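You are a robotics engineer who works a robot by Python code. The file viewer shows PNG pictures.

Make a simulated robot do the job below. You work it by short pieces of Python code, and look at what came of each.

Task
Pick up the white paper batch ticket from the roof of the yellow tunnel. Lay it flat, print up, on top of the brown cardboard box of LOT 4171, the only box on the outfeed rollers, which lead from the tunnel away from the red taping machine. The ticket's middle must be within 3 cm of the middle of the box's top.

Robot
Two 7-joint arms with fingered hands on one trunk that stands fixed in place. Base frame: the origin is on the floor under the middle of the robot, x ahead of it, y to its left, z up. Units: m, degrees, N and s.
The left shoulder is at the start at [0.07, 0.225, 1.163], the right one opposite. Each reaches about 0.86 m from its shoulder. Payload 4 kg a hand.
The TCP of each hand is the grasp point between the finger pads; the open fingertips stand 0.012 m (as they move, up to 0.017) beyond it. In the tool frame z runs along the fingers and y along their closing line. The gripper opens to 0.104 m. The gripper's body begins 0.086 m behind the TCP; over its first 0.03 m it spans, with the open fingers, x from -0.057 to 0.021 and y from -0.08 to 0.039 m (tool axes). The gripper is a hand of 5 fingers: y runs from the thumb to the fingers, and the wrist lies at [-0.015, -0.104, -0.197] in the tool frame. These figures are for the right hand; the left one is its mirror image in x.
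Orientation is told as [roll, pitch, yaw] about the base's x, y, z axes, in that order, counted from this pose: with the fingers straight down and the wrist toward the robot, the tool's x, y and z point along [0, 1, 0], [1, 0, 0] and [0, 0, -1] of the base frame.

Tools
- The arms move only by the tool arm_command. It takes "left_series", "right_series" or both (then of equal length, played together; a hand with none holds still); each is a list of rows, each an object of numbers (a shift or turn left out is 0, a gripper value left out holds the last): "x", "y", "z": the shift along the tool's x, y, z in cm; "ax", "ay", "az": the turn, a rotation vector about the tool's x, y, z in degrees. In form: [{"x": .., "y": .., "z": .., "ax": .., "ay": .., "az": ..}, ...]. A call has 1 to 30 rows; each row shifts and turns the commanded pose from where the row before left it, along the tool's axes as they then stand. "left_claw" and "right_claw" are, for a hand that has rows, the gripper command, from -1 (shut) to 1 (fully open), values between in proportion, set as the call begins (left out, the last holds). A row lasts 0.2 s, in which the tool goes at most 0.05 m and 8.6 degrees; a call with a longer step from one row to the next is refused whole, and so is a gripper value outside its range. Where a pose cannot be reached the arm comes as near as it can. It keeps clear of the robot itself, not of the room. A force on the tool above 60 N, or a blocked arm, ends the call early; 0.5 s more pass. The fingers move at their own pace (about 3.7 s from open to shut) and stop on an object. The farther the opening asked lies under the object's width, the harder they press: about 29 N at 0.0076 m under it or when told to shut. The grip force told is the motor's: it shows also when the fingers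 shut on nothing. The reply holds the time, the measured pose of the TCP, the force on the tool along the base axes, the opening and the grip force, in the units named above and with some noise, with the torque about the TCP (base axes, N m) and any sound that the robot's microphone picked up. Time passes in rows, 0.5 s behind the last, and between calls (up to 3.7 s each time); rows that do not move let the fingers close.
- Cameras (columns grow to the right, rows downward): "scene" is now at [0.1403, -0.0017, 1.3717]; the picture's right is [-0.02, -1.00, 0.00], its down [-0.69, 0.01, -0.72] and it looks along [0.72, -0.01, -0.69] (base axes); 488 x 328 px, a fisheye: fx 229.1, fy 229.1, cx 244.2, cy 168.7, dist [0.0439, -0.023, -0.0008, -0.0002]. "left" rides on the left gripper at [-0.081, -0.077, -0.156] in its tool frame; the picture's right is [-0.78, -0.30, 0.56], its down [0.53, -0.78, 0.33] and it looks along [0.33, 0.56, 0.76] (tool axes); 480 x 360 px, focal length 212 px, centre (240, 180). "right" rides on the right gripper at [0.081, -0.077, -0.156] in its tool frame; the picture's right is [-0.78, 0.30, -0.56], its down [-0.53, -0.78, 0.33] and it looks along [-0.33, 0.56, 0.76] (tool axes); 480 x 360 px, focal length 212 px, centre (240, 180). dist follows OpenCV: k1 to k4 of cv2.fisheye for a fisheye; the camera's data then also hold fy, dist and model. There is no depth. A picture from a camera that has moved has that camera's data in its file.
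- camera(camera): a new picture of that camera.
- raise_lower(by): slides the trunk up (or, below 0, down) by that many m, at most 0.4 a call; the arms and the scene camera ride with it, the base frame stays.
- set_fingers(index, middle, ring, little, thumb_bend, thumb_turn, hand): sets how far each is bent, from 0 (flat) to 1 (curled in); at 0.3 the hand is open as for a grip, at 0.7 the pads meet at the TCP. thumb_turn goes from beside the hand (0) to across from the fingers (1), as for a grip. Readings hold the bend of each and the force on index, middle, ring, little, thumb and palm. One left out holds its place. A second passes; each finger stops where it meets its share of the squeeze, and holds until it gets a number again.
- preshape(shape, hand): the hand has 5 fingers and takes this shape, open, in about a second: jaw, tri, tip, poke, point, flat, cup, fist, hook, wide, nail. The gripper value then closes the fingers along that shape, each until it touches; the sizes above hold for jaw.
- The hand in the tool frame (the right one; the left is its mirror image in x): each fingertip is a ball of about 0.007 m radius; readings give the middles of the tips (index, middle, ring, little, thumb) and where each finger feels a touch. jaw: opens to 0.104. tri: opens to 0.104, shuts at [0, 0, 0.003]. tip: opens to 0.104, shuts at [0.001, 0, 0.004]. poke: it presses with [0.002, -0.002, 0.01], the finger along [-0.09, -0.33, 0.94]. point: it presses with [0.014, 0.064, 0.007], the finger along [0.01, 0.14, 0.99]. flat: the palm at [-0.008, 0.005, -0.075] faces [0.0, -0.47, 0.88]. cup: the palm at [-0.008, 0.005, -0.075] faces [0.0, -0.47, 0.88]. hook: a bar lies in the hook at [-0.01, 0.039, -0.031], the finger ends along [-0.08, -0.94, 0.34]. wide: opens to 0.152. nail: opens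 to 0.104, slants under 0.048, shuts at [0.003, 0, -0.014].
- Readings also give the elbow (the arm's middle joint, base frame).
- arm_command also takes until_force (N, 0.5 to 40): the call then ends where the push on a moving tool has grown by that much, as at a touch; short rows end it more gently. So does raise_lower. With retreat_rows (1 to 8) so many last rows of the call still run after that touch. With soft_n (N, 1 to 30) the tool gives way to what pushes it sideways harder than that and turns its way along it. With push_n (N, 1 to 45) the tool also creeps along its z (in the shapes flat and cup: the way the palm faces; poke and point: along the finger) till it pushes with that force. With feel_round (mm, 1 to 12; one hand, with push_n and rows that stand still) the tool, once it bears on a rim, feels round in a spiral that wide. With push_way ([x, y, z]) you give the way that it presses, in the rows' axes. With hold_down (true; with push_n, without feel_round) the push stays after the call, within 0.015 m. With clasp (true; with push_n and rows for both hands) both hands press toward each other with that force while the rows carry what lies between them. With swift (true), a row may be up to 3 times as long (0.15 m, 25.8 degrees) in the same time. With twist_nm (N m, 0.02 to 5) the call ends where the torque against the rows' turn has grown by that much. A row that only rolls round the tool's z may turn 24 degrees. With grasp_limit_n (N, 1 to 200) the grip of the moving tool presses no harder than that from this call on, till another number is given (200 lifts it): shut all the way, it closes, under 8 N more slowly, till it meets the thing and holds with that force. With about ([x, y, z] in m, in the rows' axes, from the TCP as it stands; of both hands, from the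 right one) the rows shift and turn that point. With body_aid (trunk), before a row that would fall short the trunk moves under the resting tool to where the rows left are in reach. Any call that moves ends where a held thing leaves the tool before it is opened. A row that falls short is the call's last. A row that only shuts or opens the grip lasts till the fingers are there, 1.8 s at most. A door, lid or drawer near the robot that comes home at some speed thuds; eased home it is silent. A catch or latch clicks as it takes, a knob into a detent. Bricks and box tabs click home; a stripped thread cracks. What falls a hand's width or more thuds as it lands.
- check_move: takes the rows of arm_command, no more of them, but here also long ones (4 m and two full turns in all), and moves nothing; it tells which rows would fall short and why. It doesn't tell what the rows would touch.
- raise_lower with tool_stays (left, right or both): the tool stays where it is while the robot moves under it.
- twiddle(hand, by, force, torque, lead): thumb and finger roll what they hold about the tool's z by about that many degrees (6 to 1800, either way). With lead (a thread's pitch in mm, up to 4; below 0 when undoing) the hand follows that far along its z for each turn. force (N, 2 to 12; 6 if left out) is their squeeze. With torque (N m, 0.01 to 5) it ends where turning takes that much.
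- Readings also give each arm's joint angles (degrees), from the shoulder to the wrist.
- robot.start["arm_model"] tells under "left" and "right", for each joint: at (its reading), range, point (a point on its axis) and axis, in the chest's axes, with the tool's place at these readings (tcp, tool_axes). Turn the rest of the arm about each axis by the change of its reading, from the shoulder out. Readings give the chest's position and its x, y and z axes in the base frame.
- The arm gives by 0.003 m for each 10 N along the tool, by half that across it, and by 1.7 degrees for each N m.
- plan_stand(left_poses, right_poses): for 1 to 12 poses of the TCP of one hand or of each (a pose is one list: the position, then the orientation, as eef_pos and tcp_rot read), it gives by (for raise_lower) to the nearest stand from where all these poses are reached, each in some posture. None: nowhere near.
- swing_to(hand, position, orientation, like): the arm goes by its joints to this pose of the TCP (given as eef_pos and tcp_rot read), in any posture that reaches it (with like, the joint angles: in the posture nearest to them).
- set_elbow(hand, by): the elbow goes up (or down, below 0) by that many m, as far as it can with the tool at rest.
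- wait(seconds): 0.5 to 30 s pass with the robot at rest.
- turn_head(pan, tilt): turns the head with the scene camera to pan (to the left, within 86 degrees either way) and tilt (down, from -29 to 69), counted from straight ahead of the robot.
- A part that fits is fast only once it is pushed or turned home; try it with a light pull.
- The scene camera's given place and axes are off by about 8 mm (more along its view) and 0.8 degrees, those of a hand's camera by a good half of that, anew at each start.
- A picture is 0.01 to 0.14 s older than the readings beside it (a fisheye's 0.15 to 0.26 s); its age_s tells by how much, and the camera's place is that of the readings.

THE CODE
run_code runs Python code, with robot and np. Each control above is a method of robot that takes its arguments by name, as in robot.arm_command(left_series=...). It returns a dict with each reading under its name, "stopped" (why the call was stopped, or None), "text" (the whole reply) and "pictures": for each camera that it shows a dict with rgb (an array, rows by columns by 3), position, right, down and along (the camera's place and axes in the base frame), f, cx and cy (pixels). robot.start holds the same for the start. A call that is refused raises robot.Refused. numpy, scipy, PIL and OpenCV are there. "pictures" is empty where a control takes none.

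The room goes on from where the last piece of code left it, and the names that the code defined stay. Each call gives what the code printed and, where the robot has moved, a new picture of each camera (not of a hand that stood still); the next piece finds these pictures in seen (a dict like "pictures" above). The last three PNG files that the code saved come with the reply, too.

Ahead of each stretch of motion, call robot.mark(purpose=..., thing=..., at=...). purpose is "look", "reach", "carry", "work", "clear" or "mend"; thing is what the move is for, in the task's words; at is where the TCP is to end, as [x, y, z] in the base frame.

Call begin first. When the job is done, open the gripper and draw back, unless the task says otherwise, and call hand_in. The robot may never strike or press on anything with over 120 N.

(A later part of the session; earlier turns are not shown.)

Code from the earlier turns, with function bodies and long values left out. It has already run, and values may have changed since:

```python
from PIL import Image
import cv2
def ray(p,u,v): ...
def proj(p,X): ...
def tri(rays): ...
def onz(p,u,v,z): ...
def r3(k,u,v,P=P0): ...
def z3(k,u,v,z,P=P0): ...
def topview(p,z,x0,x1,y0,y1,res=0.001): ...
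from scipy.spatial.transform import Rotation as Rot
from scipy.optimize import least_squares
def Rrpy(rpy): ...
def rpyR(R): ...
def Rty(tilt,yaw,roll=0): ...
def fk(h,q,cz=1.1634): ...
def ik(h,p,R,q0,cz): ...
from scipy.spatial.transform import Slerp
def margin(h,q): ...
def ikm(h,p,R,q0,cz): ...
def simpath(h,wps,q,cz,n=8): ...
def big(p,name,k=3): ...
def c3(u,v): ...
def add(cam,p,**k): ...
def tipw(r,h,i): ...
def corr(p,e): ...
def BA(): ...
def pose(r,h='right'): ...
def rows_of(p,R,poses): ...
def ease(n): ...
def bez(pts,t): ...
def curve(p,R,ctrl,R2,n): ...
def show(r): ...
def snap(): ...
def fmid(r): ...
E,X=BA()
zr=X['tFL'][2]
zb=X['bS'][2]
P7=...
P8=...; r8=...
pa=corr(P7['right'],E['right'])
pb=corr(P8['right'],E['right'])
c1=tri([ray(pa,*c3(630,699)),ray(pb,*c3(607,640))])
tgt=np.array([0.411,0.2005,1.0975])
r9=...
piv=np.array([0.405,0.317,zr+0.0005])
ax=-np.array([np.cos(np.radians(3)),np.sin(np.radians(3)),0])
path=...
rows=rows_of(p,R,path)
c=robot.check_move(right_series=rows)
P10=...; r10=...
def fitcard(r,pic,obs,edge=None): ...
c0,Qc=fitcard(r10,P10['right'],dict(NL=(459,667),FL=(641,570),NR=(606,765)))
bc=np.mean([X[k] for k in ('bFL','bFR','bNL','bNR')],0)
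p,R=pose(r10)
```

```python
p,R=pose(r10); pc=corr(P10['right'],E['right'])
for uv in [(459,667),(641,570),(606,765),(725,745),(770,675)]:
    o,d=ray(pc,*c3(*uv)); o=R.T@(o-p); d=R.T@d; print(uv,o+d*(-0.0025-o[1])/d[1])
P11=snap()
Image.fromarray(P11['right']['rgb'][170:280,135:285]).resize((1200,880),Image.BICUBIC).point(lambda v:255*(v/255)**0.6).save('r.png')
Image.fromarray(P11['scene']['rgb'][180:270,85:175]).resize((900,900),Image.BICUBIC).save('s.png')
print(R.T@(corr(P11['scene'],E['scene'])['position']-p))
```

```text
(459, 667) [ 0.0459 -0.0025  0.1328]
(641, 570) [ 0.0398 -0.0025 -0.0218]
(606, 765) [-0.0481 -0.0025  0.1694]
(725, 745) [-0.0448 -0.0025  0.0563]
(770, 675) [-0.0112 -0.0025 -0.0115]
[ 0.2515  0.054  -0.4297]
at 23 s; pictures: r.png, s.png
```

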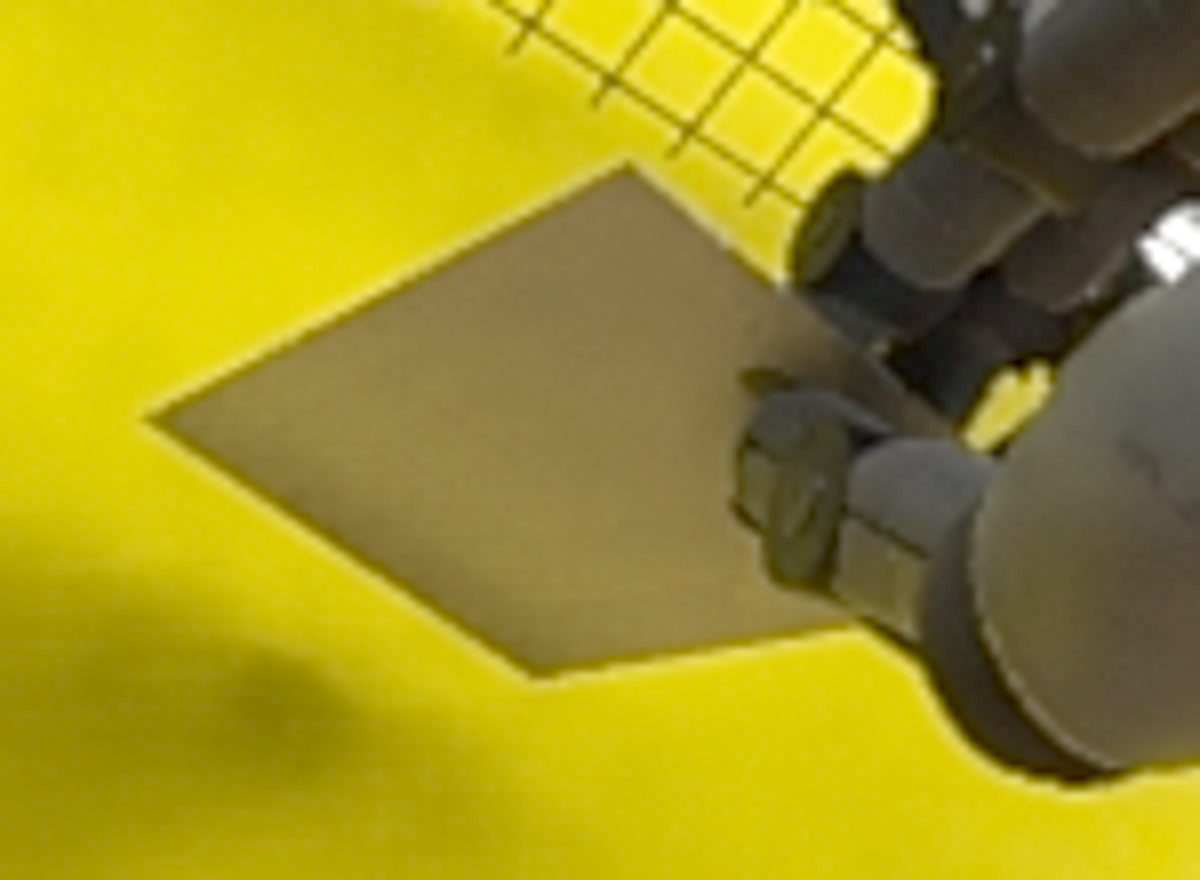

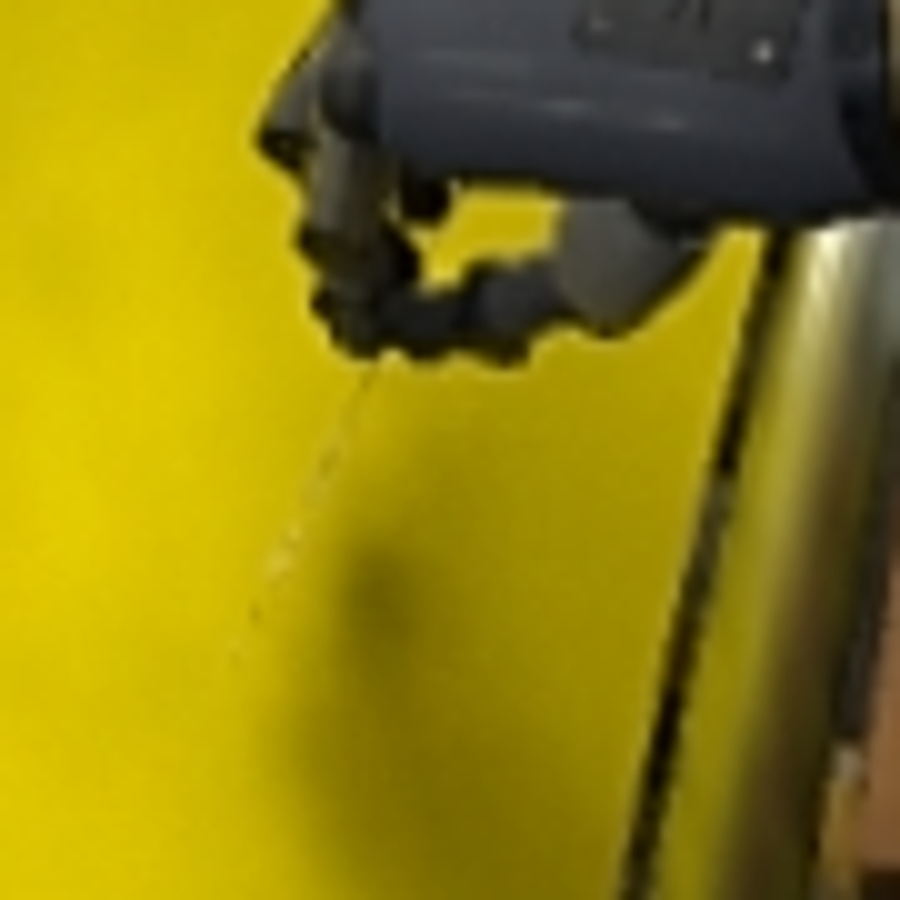

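```python
c0,Qc=fitcard(r10,P10['right'],dict(NL=(459,667),NR=(641,570),FL=(606,765)))
print(R@Qc)
```

```text
[-0.0025 -0.0015 -0.0102] [4.0297 5.0795 4.7465] [-0.6 -0.6 -0.1  0.3  0.7  0.5 -0.3]
NR [ 0.0372  0.0019 -0.0136] [0.3739 0.2318 1.2108]
FR [-0.0422 -0.0049 -0.0068] [0.4532 0.2282 1.201 ]
NL [ 0.049  -0.0067  0.1156] [0.3648 0.3115 1.1085]
FL [-0.0304 -0.0136  0.1224] [0.4441 0.3079 1.0987]
[[-0.9913  0.1109 -0.0702]
 [ 0.0449  0.7887  0.6131]
 [ 0.1234  0.6046 -0.7869]]
at 23 s; pictures: none, as the robot has not moved
```

```python
cy=88; u=np.array([np.cos(np.radians(cy)),np.sin(np.radians(cy)),0])
Rc=Rty(90-36,cy); Rh=Rc@Qc.T; print(rpyR(Rh))
far=bc+u*0.069
tgt=far+[0,0,0.004]-Rh@(c0+Qc@[0,0,0.13]); print(tgt,'wrist',tgt+Rh@[-0.015,-0.104,-0.197],'cam',tgt+Rh@[0.081,-0.077,-0.156])
p,R=pose(r10)
path=curve(p,R,[[0.43,0.16,1.225],[tgt[0],tgt[1]+0.01,1.215],tgt],Rh,20)
print([round(min((a+b@(c0+Qc@[sx,0,0.13]))[2] for sx in(-.04,.04)),3) for a,b in path])
rows=rows_of(p,R,path)
c=robot.check_move(right_series=rows); print(c['text'])
if c['text'].startswith('every'):
    robot.mark(purpose="carry",thing="white paper batch ticket",at=[float(a) for a in tgt])
    r=robot.arm_command(right_series=rows); show(r); r12=r
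    P12=snap(); big(P12['right'],'r.png'); big(P12['scene'],'s.png')
```

```text
[-12.6755 -57.4899  97.1736]
[ 0.5207 -0.0949  1.1444] wrist [ 0.5199 -0.3175  1.1617] cam [ 0.4276 -0.2626  1.1517]
[np.float64(1.099), np.float64(1.101), np.float64(1.104), np.float64(1.108), np.float64(1.112), np.float64(1.116), np.float64(1.119), np.float64(1.121), np.float64(1.121), np.float64(1.121), np.float64(1.118), np.float64(1.114), np.float64(1.109), np.float64(1.103), np.float64(1.096), np.float64(1.089), np.float64(1.083), np.float64(1.077), np.float64(1.074), np.float64(1.072)]
every row is in reach
right fingertips at the last pose, as now bent (base frame): [[0.514, -0.089, 1.144], [0.53, -0.091, 1.146], [0.546, -0.095, 1.149], [0.56, -0.106, 1.157], [0.52, -0.097, 1.137]]
stopped None
t: 27.7
right_eef_pos: [0.5201, -0.0928, 1.1443]
right_tcp_rot: [-12.4, -57.6, 97.1]
right_ft_force: [-0.3, 0.8, -0.6]
right_ft_torque: [0.04, -0.02, -0.02]
right_width: 0.0
right_grasp_force: 7.8
right_shape: jaw
right_bend: [0.71, 0.71, 0.71, 0.72, 0.68, 1.0]
right_finger forces: [3.6, 1.4, 0.3, 0.0, 5.2, 0.0]
right_fingertips: [[0.0062, 0.0032, 0.0039], [-0.0098, 0.0037, 0.0031], [-0.0268, 0.0021, 0.0007], [-0.0416, 0.0021, -0.0125], [0.0014, -0.0089, 0.0016]]
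right_touch: [[0.0072, -0.0025, 0.0039], [-0.0102, -0.0027, 0.0016], [-0.027, -0.0042, -0.0016], -, [-0.0001, -0.0033, 0.0029]]
right_joint angles: [90.3, 46.1, -127.5, 85.0, -144.7, -62.6, -143.3]
right_elbow: [0.3108, -0.4536, 1.348]
right joints allow a turn about the tool's z of: [70.0, -50.0]
chest position: [0.0007, 0.0002, 1.3576]
at 28 s; pictures: scene, right, r.png, s.png
```

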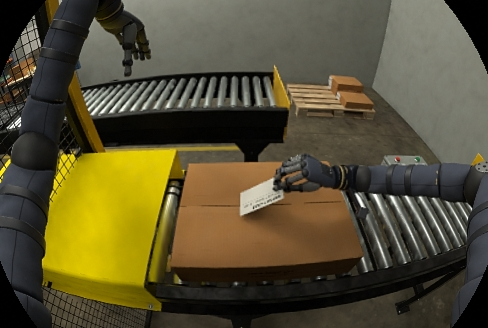

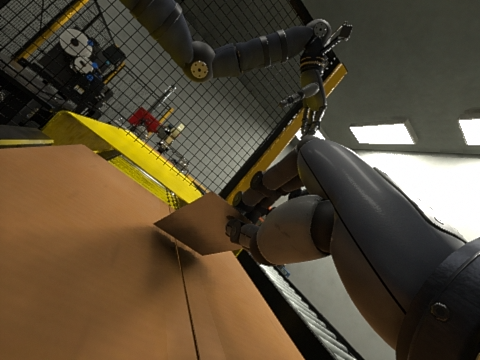

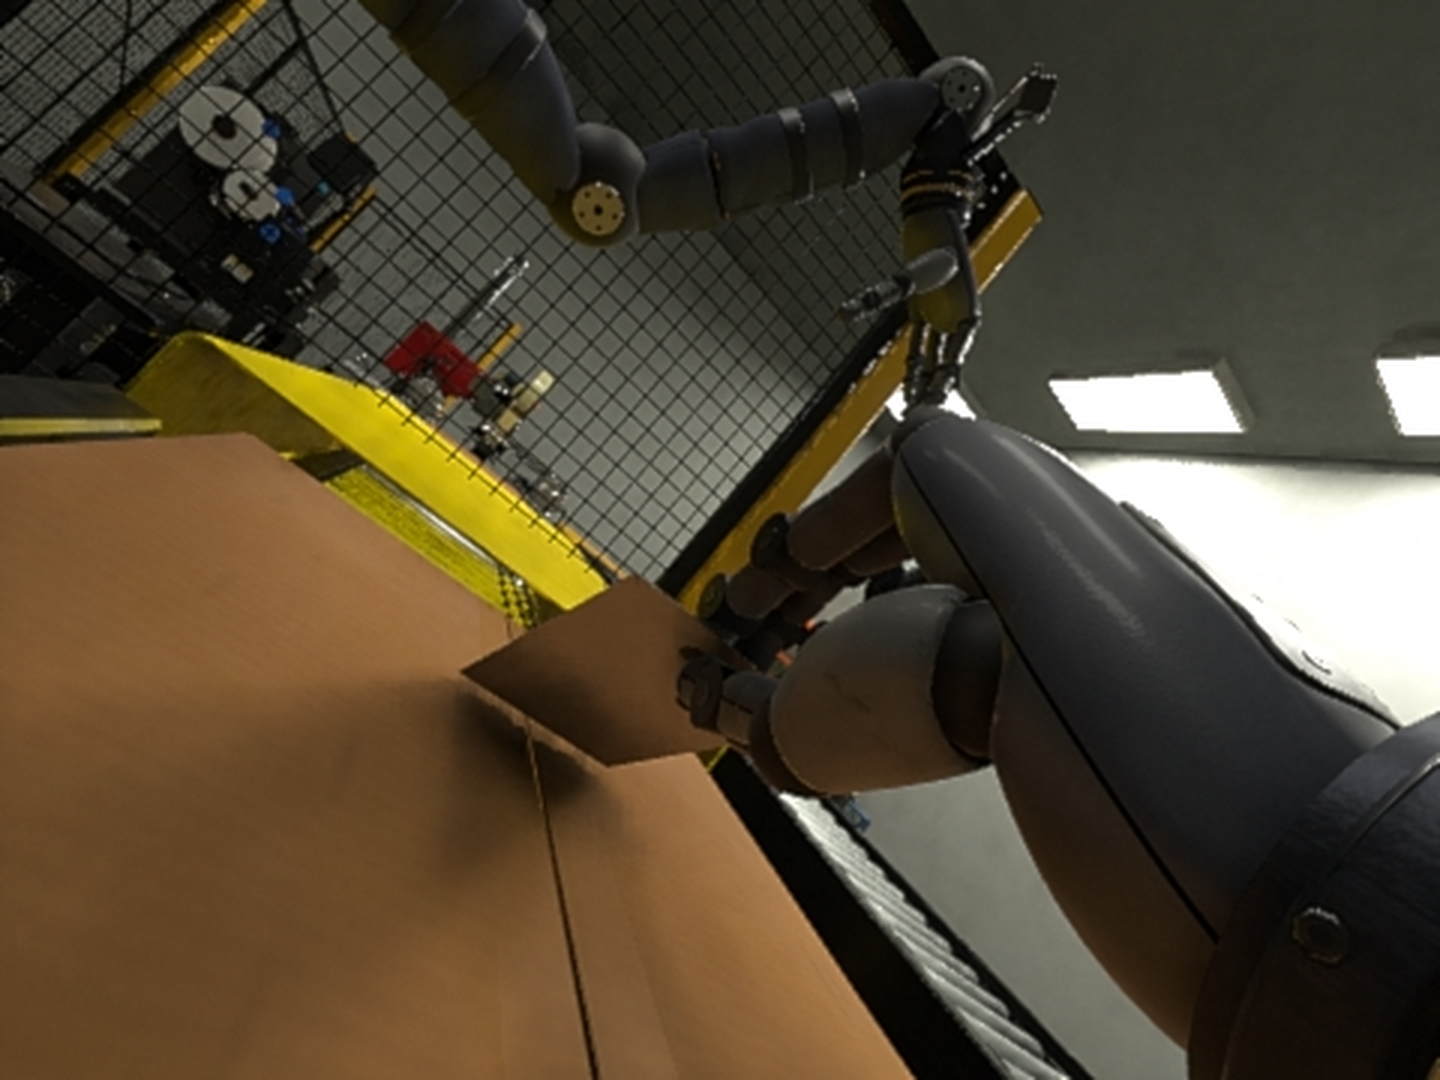

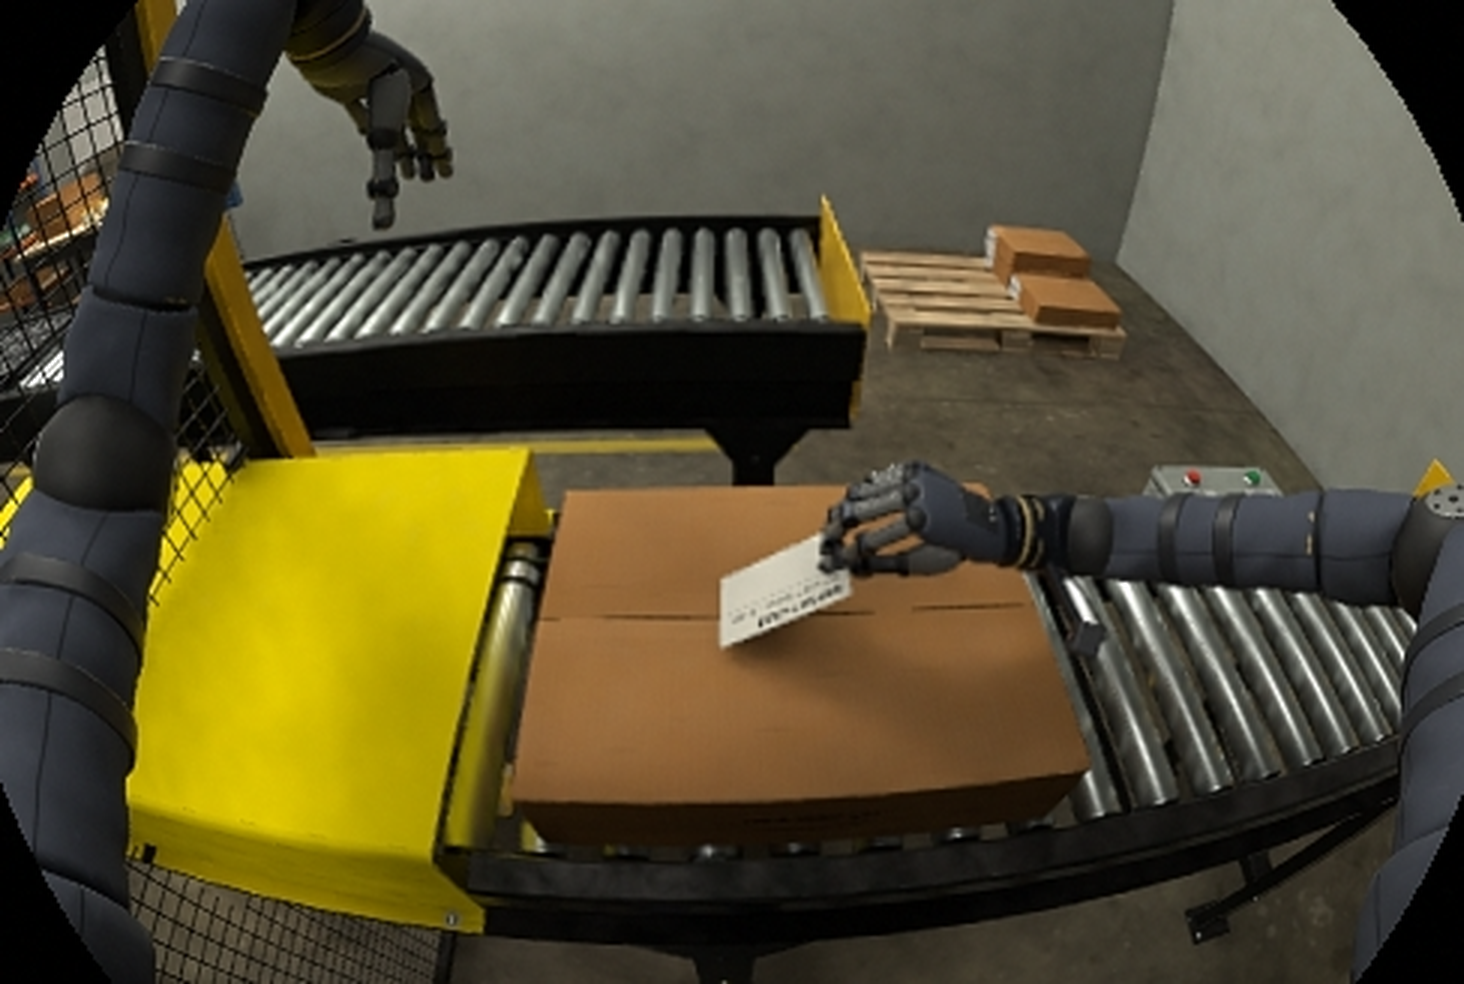

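```python
pa=corr(P12['right'],E['right']); pb=corr(P12['scene'],E['scene']); p,R=pose(r12)
for n,a,b in [('NL',(461,672),(721,650)),('FL',(607,768),(721,579)),('NR',(631,574),(852,594)),('bNL',(248,432),(512,799)),('bS',(508,617),(540,619))]:
    Y,e=tri([ray(pa,*c3(*a)),ray(pb,*c3(*b))]); print(n,Y,round(e[0],4),R.T@(Y-p))
p7=corr(P7['right'],E['right'])
print('bNL',tri([ray(pa,*c3(248,432)),ray(p7,*c3(524,781))]))
c0,Qc=fitcard(r12,P12['right'],dict(NL=(461,672),NR=(631,574),FL=(607,768)))
print([onz(pa,*c3(*uv),zb) for uv in [(508,617),(530,735),(560,900),(595,1078)]])
```

```text
NL [ 0.4872 -0.0007  1.0725] 0.0005 [ 0.0463 -0.0095  0.1117]
FL [ 0.5644 -0.0025  1.0733] 0.0006 [-0.0304 -0.0148  0.1184]
NR [ 0.4815 -0.1019  1.1473] 0.001 [ 0.0373  0.0003 -0.0136]
bNL [0.3512 0.1605 1.0695] 0.0 [0.1911 0.0827 0.2344]
bS [0.5249 0.1615 1.0694] 0.0003 [0.0189 0.0717 0.2546]
bNL (array([0.3502, 0.1608, 1.0692]), [np.float64(0.0009665344511958536), np.float64(0.0009665344511958304)])
[-0.0028 -0.0018 -0.0068] [3.8919 3.714  4.963 ] [-0.7 -0.6 -0.1  0.3  0.7  0.5 -0.3]
NR [ 0.037   0.0017 -0.0092] [ 0.4823 -0.0975  1.1464]
FR [-0.0426 -0.0053 -0.0043] [ 0.5622 -0.1018  1.1469]
NL [ 0.0458 -0.0067  0.1202] [0.4885 0.0079 1.0705]
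FL [-0.0338 -0.0138  0.1251] [0.5684 0.0036 1.0711]
[array([0.5267, 0.1682, 1.0683]), array([ 0.525 , -0.0058,  1.0683]), array([ 0.5238, -0.1046,  1.0683]), array([ 0.5239, -0.1549,  1.0683])]
at 28 s; pictures: none, as the robot has not moved
```

```python
zb=1.0693
p,R=pose(r12); p1=p+[0,0,-0.004]
th=np.array([0,-0.0145,0.003]); piv=np.array([0.5258,-0.0015,zb])
t0=p1+R@th; v=t0-piv; L0=np.hypot(v[1],v[2]); a0=np.arctan2(v[2],-v[1]); L1=0.1105; a1=np.arcsin(0.0115/L1); print(t0,L0,np.degrees([a0,a1]))
R2=Rty(42,88,-2); sl=Slerp([0,1],Rot.from_matrix([R,R2])); path=[]
for t in ease(10):
    a=a0+(a1-a0)*t; L=L0+(L1-L0)*t; Ri=sl(min(t,1)).as_matrix()
    path.append((np.array([t0[0],piv[1]-L*np.cos(a),zb+L*np.sin(a)])-Ri@th,Ri))
print([round((a+b@[-0.015,-0.104,-0.197])[2]-zb,3) for a,b in path])
rows0=rows_of(p,R,[(p1,R)]); rows=rows_of(p1,R,path)
c=robot.check_move(right_series=rows0+rows); print(c['text'])
if c['text'].startswith('every'):
    robot.mark(purpose="carry",thing="white paper batch ticket",at=[float(a) for a in path[-1][0]])
    r=robot.arm_command(right_series=rows0); print(r['stopped'],r['right_eef_pos'],r['right_finger forces'])
    r=robot.arm_command(right_series=rows,right_claw=-0.71); show(r); r13=r
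    print([tipw(r,'right',i) for i in range(5)])
    P13=snap(); big(P13['right'],'r.png'); big(P13['scene'],'s.png')
```

```text
[ 0.5214 -0.098   1.1265] 0.11215114148049692 [30.658   5.9737]
[np.float64(0.089), np.float64(0.09), np.float64(0.092), np.float64(0.094), np.float64(0.096), np.float64(0.097), np.float64(0.099), np.float64(0.1), np.float64(0.1), np.float64(0.101)]
every row is in reach
right fingertips at the last pose, as now bent (base frame): [[0.515, -0.099, 1.092], [0.531, -0.1, 1.093], [0.548, -0.104, 1.095], [0.562, -0.113, 1.104], [0.52, -0.109, 1.085]]
None [0.5199, -0.0939, 1.1392] [4.1, 1.2, 0.5, 0.0, 5.9, 0.1]
stopped None
t: 30.5
right_eef_pos: [0.5203, -0.1039, 1.0928]
right_tcp_rot: [-2.3, -42.1, 88.3]
right_ft_force: [0.5, 0.4, -1.1]
right_ft_torque: [-0.02, 0.06, 0.0]
right_width: 0.0154
right_grasp_force: 0.0
right_shape: jaw
right_bend: [0.64, 0.64, 0.64, 0.64, 0.64, 1.0]
right_finger forces: [0.1, 0.0, 0.1, 0.0, 0.0, 0.1]
right_fingertips: [[0.0057, 0.0142, 0.0039], [-0.0114, 0.0149, 0.0043], [-0.0268, 0.0145, 0.0004], [-0.0425, 0.0168, -0.0113], [0.0005, -0.0149, 0.0022]]
right_joint angles: [95.5, 43.7, -134.7, 85.7, -150.9, -52.2, -135.0]
right_elbow: [0.3212, -0.4439, 1.3675]
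right joints allow a turn about the tool's z of: [50.0, -50.0]
chest position: [0.0006, 0.0, 1.3576]
[array([ 0.5152, -0.0904,  1.0993]), array([ 0.5323, -0.0906,  1.0999]), array([ 0.5474, -0.0944,  1.103 ]), array([ 0.5624, -0.1014,  1.1137]), array([ 0.5196, -0.1135,  1.0812])]
at 31 s; pictures: scene, right, r.png, s.png
```

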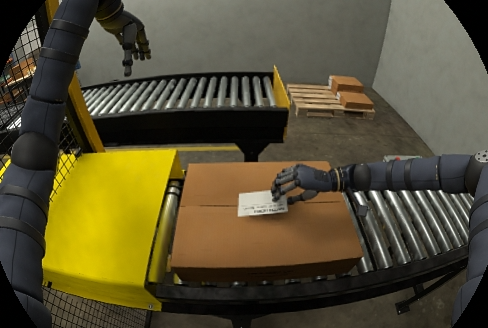

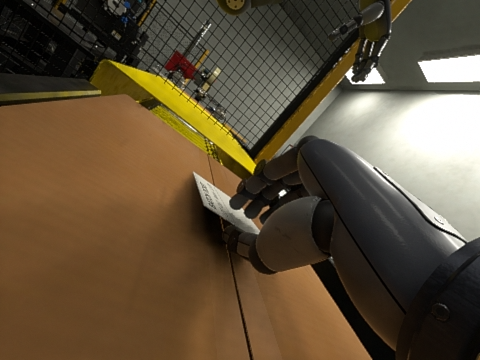

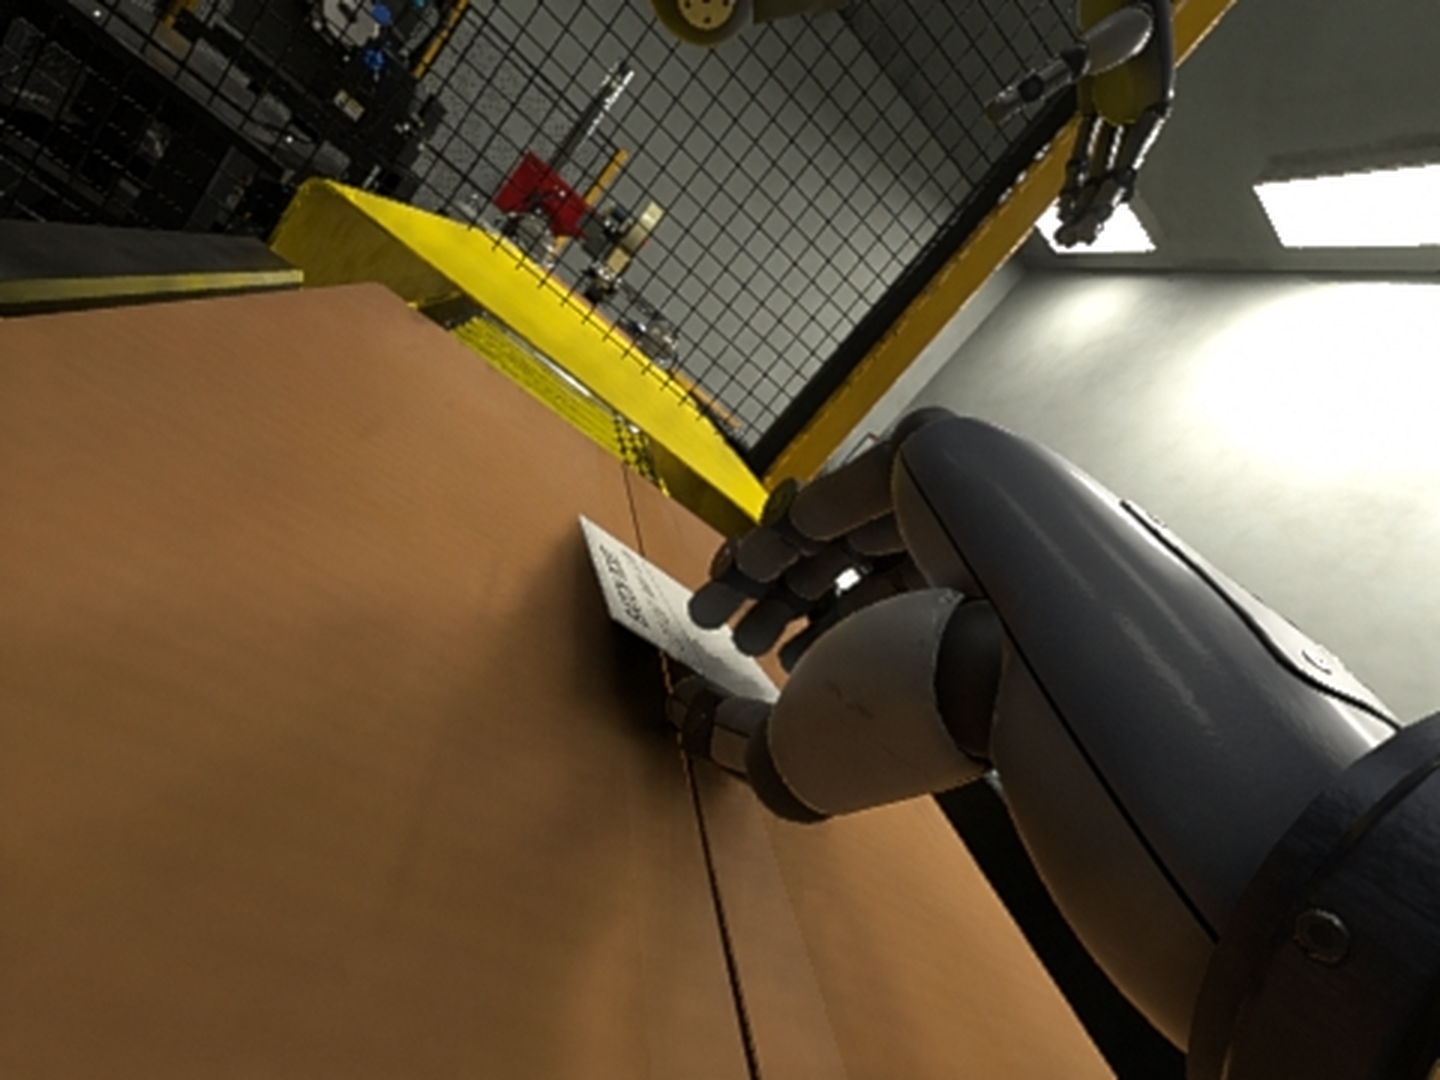

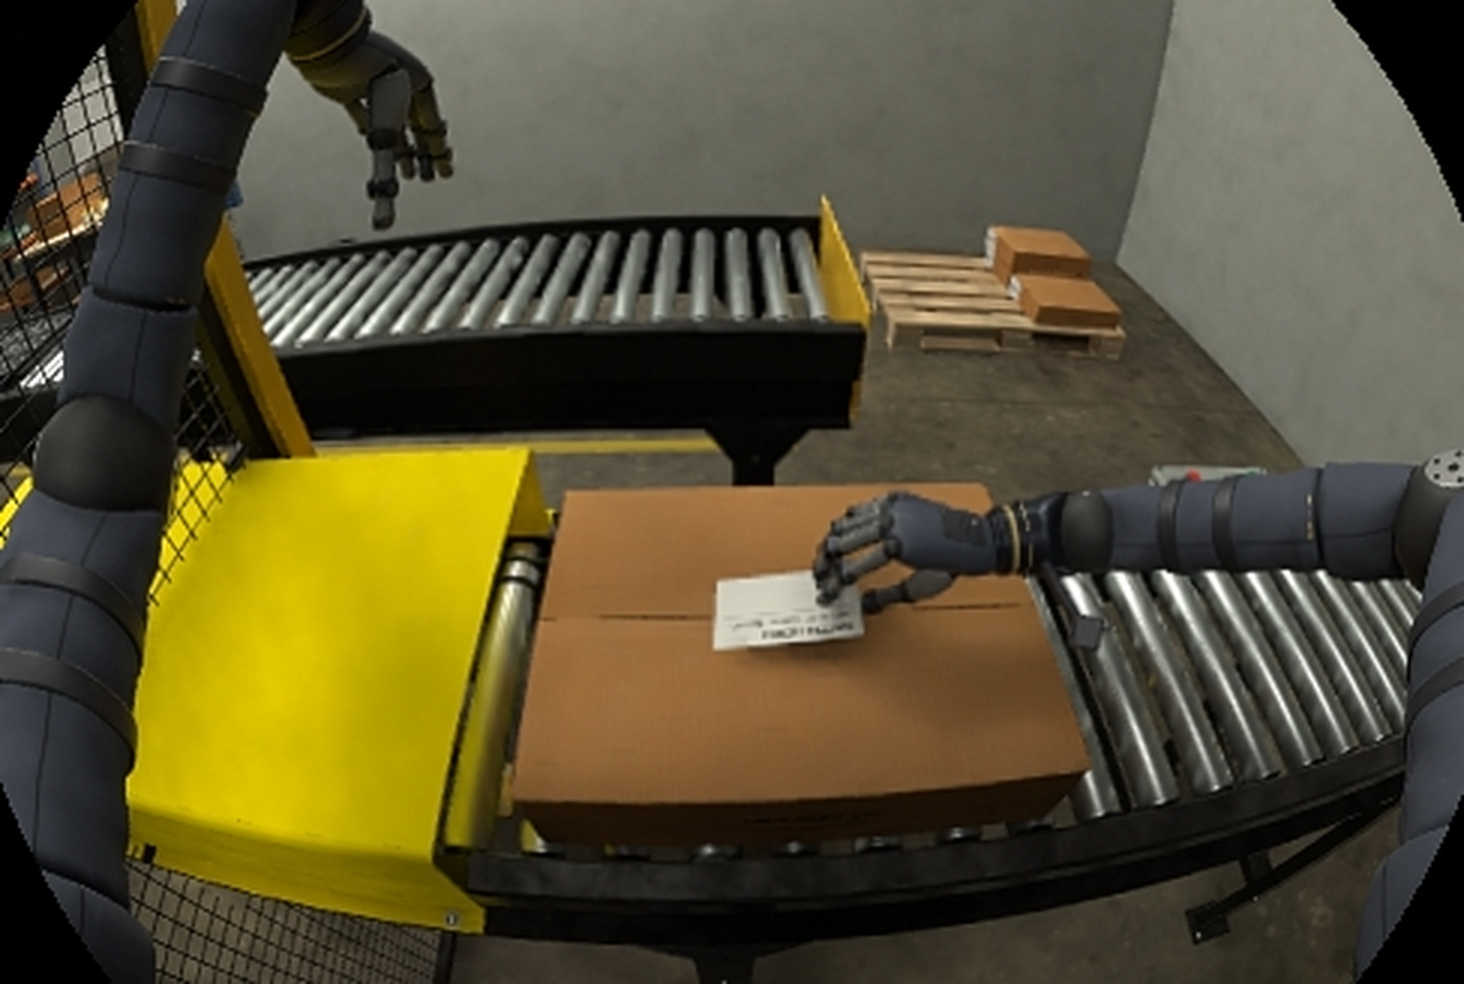

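```python
p,R=pose(r13); th=np.array(r13['right_fingertips'][4]); t0=p+R@th
t1=np.array([t0[0],t0[1]-0.026,zb+0.0115]); R2=Rty(24,86,0); sl=Slerp([0,1],Rot.from_matrix([R,R2])); path=[]
for a,b in zip((0.12,0.38,0.68,0.9,1,1),(0.03,0.14,0.33,0.58,0.84,1)):
    Ri=sl(a).as_matrix(); path.append((t0+(t1-t0)*b-Ri@th,Ri))
rows=rows_of(p,R,path)
c=robot.check_move(right_series=rows); print(c['text'])
if c['text'].startswith('every'):
    robot.mark(purpose="clear",thing="white paper batch ticket",at=[float(a) for a in path[-1][0]])
    r=robot.arm_command(right_series=rows); show(r); r14=r
    P14=snap(); big(P14['right'],'r.png'); big(P14['scene'],'s.png')
```

```text
every row is in reach
right fingertips at the last pose, as now bent (base frame): [[0.517, -0.112, 1.091], [0.534, -0.112, 1.091], [0.55, -0.115, 1.095], [0.565, -0.119, 1.107], [0.52, -0.14, 1.081]]
stopped None
t: 32.2
right_eef_pos: [0.5214, -0.1275, 1.0875]
right_tcp_rot: [0.2, -24.0, 85.6]
right_ft_force: [0.3, 0.0, 1.6]
right_ft_torque: [-0.02, 0.04, -0.01]
right_width: 0.0148
right_grasp_force: 0.0
right_shape: jaw
right_bend: [0.64, 0.64, 0.64, 0.64, 0.64, 1.0]
right_finger forces: [0.1, 0.1, 0.1, 0.0, 1.5, 0.0]
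right_fingertips: [[0.0057, 0.0142, 0.0039], [-0.0114, 0.0149, 0.0043], [-0.0268, 0.0145, 0.0004], [-0.0425, 0.0168, -0.0113], [-0.0001, -0.0154, 0.0029]]
right_touch: [-, -, -, -, [0.0038, -0.0187, 0.0115]]
right_joint angles: [109.4, 39.3, -146.3, 90.6, -158.7, -41.9, -121.8]
right_elbow: [0.3217, -0.4233, 1.4281]
right joints allow a turn about the tool's z of: [360.0, -20.0]
chest position: [0.0006, 0.0001, 1.3576]
at 32 s; pictures: scene, right, r.png, s.png
```

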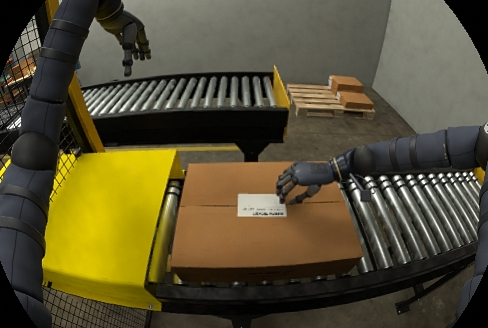

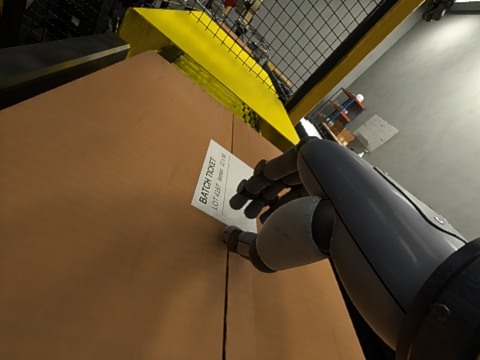

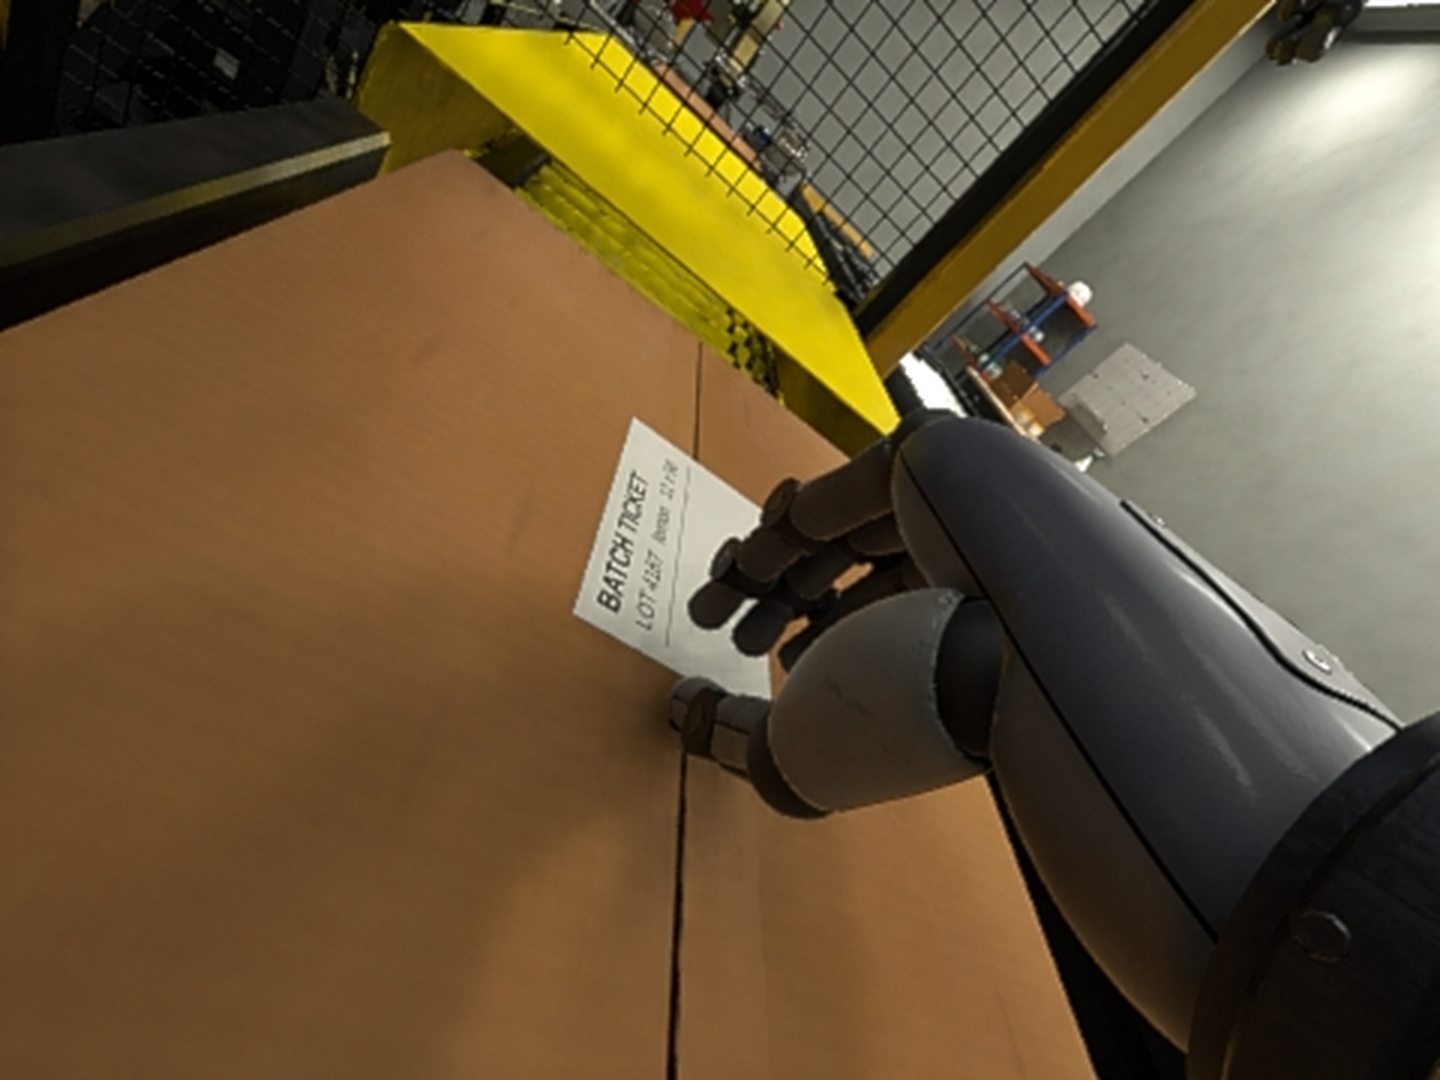

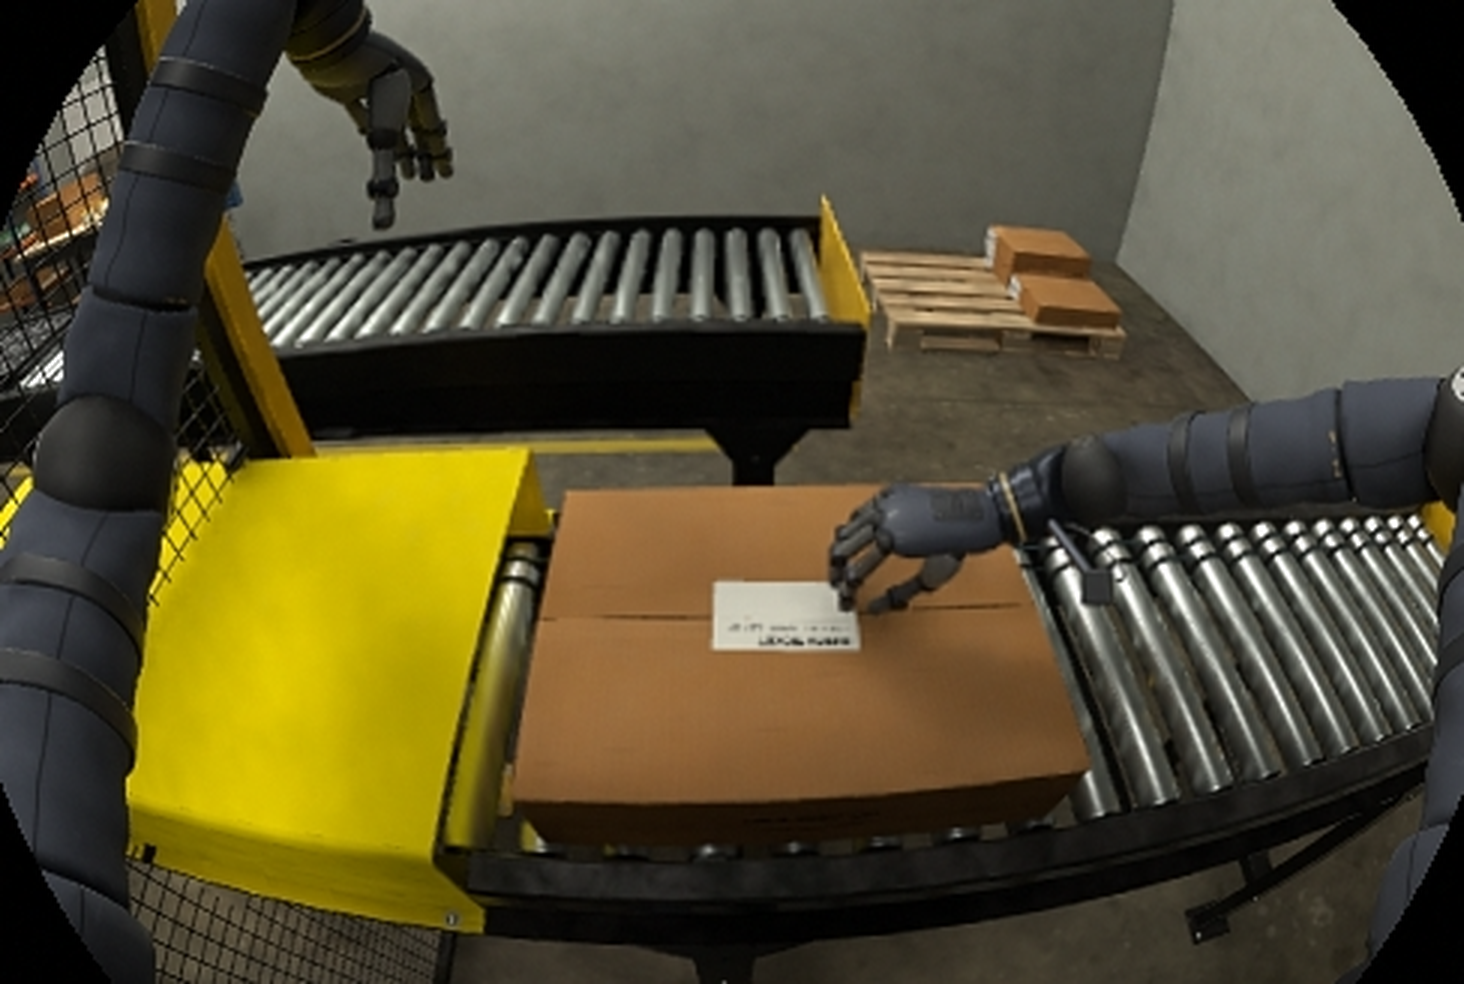

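```python
p,R=pose(r14); tgt=np.array([0.48,-0.17,1.25]); R2=Rty(28,66); sl=Slerp([0,1],Rot.from_matrix([R,R2]))
ts=np.sin(np.linspace(0,1,12)[1:]*np.pi/2)**1.35
path=[(bez([p,p+[0,-0.008,0.08],tgt],t),sl(min(t,1)).as_matrix()) for t in ts]
rows=rows_of(p,R,path)
c=robot.check_move(right_series=rows); print(c['text'])
if c['text'].startswith('every'):
    robot.mark(purpose="clear",thing="white paper batch ticket",at=[float(a) for a in tgt])
    r=robot.arm_command(right_series=rows,right_claw=1); show(r)
    r=robot.wait(seconds=1.0); r15=r; print(r['right_width'])
    P15=snap(); big(P15['scene'],'s.png')
    ps=corr(P15['scene'],E['scene'])
    tv=topview(ps,zb,0.28,0.78,-0.38,0.24,0.0005); Image.fromarray(tv).save('top.png')
    m=((tv.min(2)>140)).astype(np.uint8); m[:,1080:]=0; m[:,:170]=0
    cn=max(cv2.findContours(m,cv2.RETR_EXTERNAL,cv2.CHAIN_APPROX_NONE)[0],key=cv2.contourArea); (cu,cv_),wh,an=cv2.minAreaRect(cn)
    tc=np.array([0.78-cv_*.0005,0.24-cu*.0005]); 
    B=np.array([onz(ps,*c3(*uv),zb) for uv in [(566,491),(986,483),(1090,769),(512,799)]])
    print('ticket',tc,np.array(wh)*.0005,'box',B,B.mean(0),'off',np.linalg.norm(tc-B.mean(0)[:2]))
```

```text
right hand would fall short: row 5, 6, 7, 8, 9, 10 (row 5: joint 3, 5 at its end (1 is at the shoulder); short by 0.008 m and 1.0 degrees; another posture of the arm reaches the last pose; with body_aid the robot looks for a place from which the rows are in reach)
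right fingertips at the last pose, as now bent (base frame): [[0.48, -0.154, 1.255], [0.496, -0.16, 1.255], [0.51, -0.168, 1.259], [0.523, -0.178, 1.27], [0.475, -0.18, 1.242]]
at 32 s; pictures: scene
```

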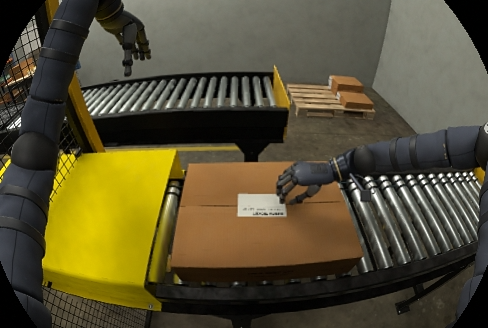

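```python
p,R=pose(r14); ok=False
for tgt,R2 in [([0.51,-0.14,1.25],Rty(30,60)),([0.52,-0.12,1.24],Rty(32,60)),([0.53,-0.11,1.23],Rty(35,65))]:
    tgt=np.array(tgt); sl=Slerp([0,1],Rot.from_matrix([R,R2]))
    path=[(p+(tgt-p)*t,sl(min(t,1)).as_matrix()) for t in ts]
    rows=rows_of(p,R,path)
    c=robot.check_move(right_series=rows); print(tgt,c['text'].split('\n')[0])
    if c['text'].startswith('every'): ok=True; break
if ok:
    robot.mark(purpose="clear",thing="white paper batch ticket",at=[float(a) for a in tgt])
    r=robot.arm_command(right_series=rows+[{'x':0}]*3,right_claw=1); show(r); r15=r
    P15=snap(); big(P15['scene'],'s.png')
    ps=corr(P15['scene'],E['scene'])
    tv=topview(ps,zb,0.28,0.78,-0.38,0.24,0.0005); Image.fromarray(tv).save('top.png')
    m=((tv.min(2)>130)).astype(np.uint8); m[:,1050:]=0; m[:,:170]=0
    cn=max(cv2.findContours(m,cv2.RETR_EXTERNAL,cv2.CHAIN_APPROX_NONE)[0],key=cv2.contourArea); (cu,cv_),wh,an=cv2.minAreaRect(cn)
    tc=np.array([0.78-cv_*.0005,0.24-cu*.0005]); 
    B=np.array([onz(ps,*c3(*uv),zb) for uv in [(566,491),(986,483),(1090,769),(512,799)]])
    print('ticket',tc,np.array(wh)*.0005,'box',B,B.mean(0),'off',np.linalg.norm(tc-B.mean(0)[:2]))
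```

```text
[ 0.51 -0.14  1.25] right hand would fall short: row 9 (row 9: joint 3, 5 at its end (1 is at the shoulder); short by 0.009 m and 1.0 degrees; another posture of the arm reaches the last pose; with body_aid the robot looks for a place from which the rows are in reach)
[ 0.52 -0.12  1.24] every row is in reach
stopped None
t: 35.0
right_eef_pos: [0.5204, -0.1197, 1.2402]
right_tcp_rot: [-0.2, -31.7, 60.3]
right_ft_force: [-0.7, -0.1, 0.9]
right_mean force: [-0.34, 0.05, -0.02]
right_ft_torque: [0.0, 0.0, -0.01]
right_width: 0.0965
right_grasp_force: 0.1
right_shape: jaw
right_bend: [0.31, 0.3, 0.3, 0.32, 0.33, 0.97]
right_finger forces: [0.0, 0.0, 0.0, 0.0, 0.0, 0.0]
right_fingertips: [[0.0064, 0.0589, 0.0023], [-0.0101, 0.059, 0.0043], [-0.0269, 0.06, -0.0004], [-0.0417, 0.0553, -0.0182], [0.0003, -0.0601, 0.001]]
right_joint angles: [132.6, 54.4, -144.7, 116.1, -149.2, -12.9, -111.6]
right_elbow: [0.2269, -0.4854, 1.4809]
right joints allow a turn about the tool's z of: [360.0, -40.0]
chest position: [0.0007, 0.0001, 1.3576]
ticket [ 0.5252 -0.0585] [0.1281 0.0767] box [[ 0.696   0.1606  1.0693]
 [ 0.6952 -0.3004  1.0693]
 [ 0.349  -0.2944  1.0693]
 [ 0.3512  0.1605  1.0693]] [ 0.5229 -0.0684  1.0693] off 0.010203635904918563
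at 35 s; pictures: scene, right, s.png, top.png
```

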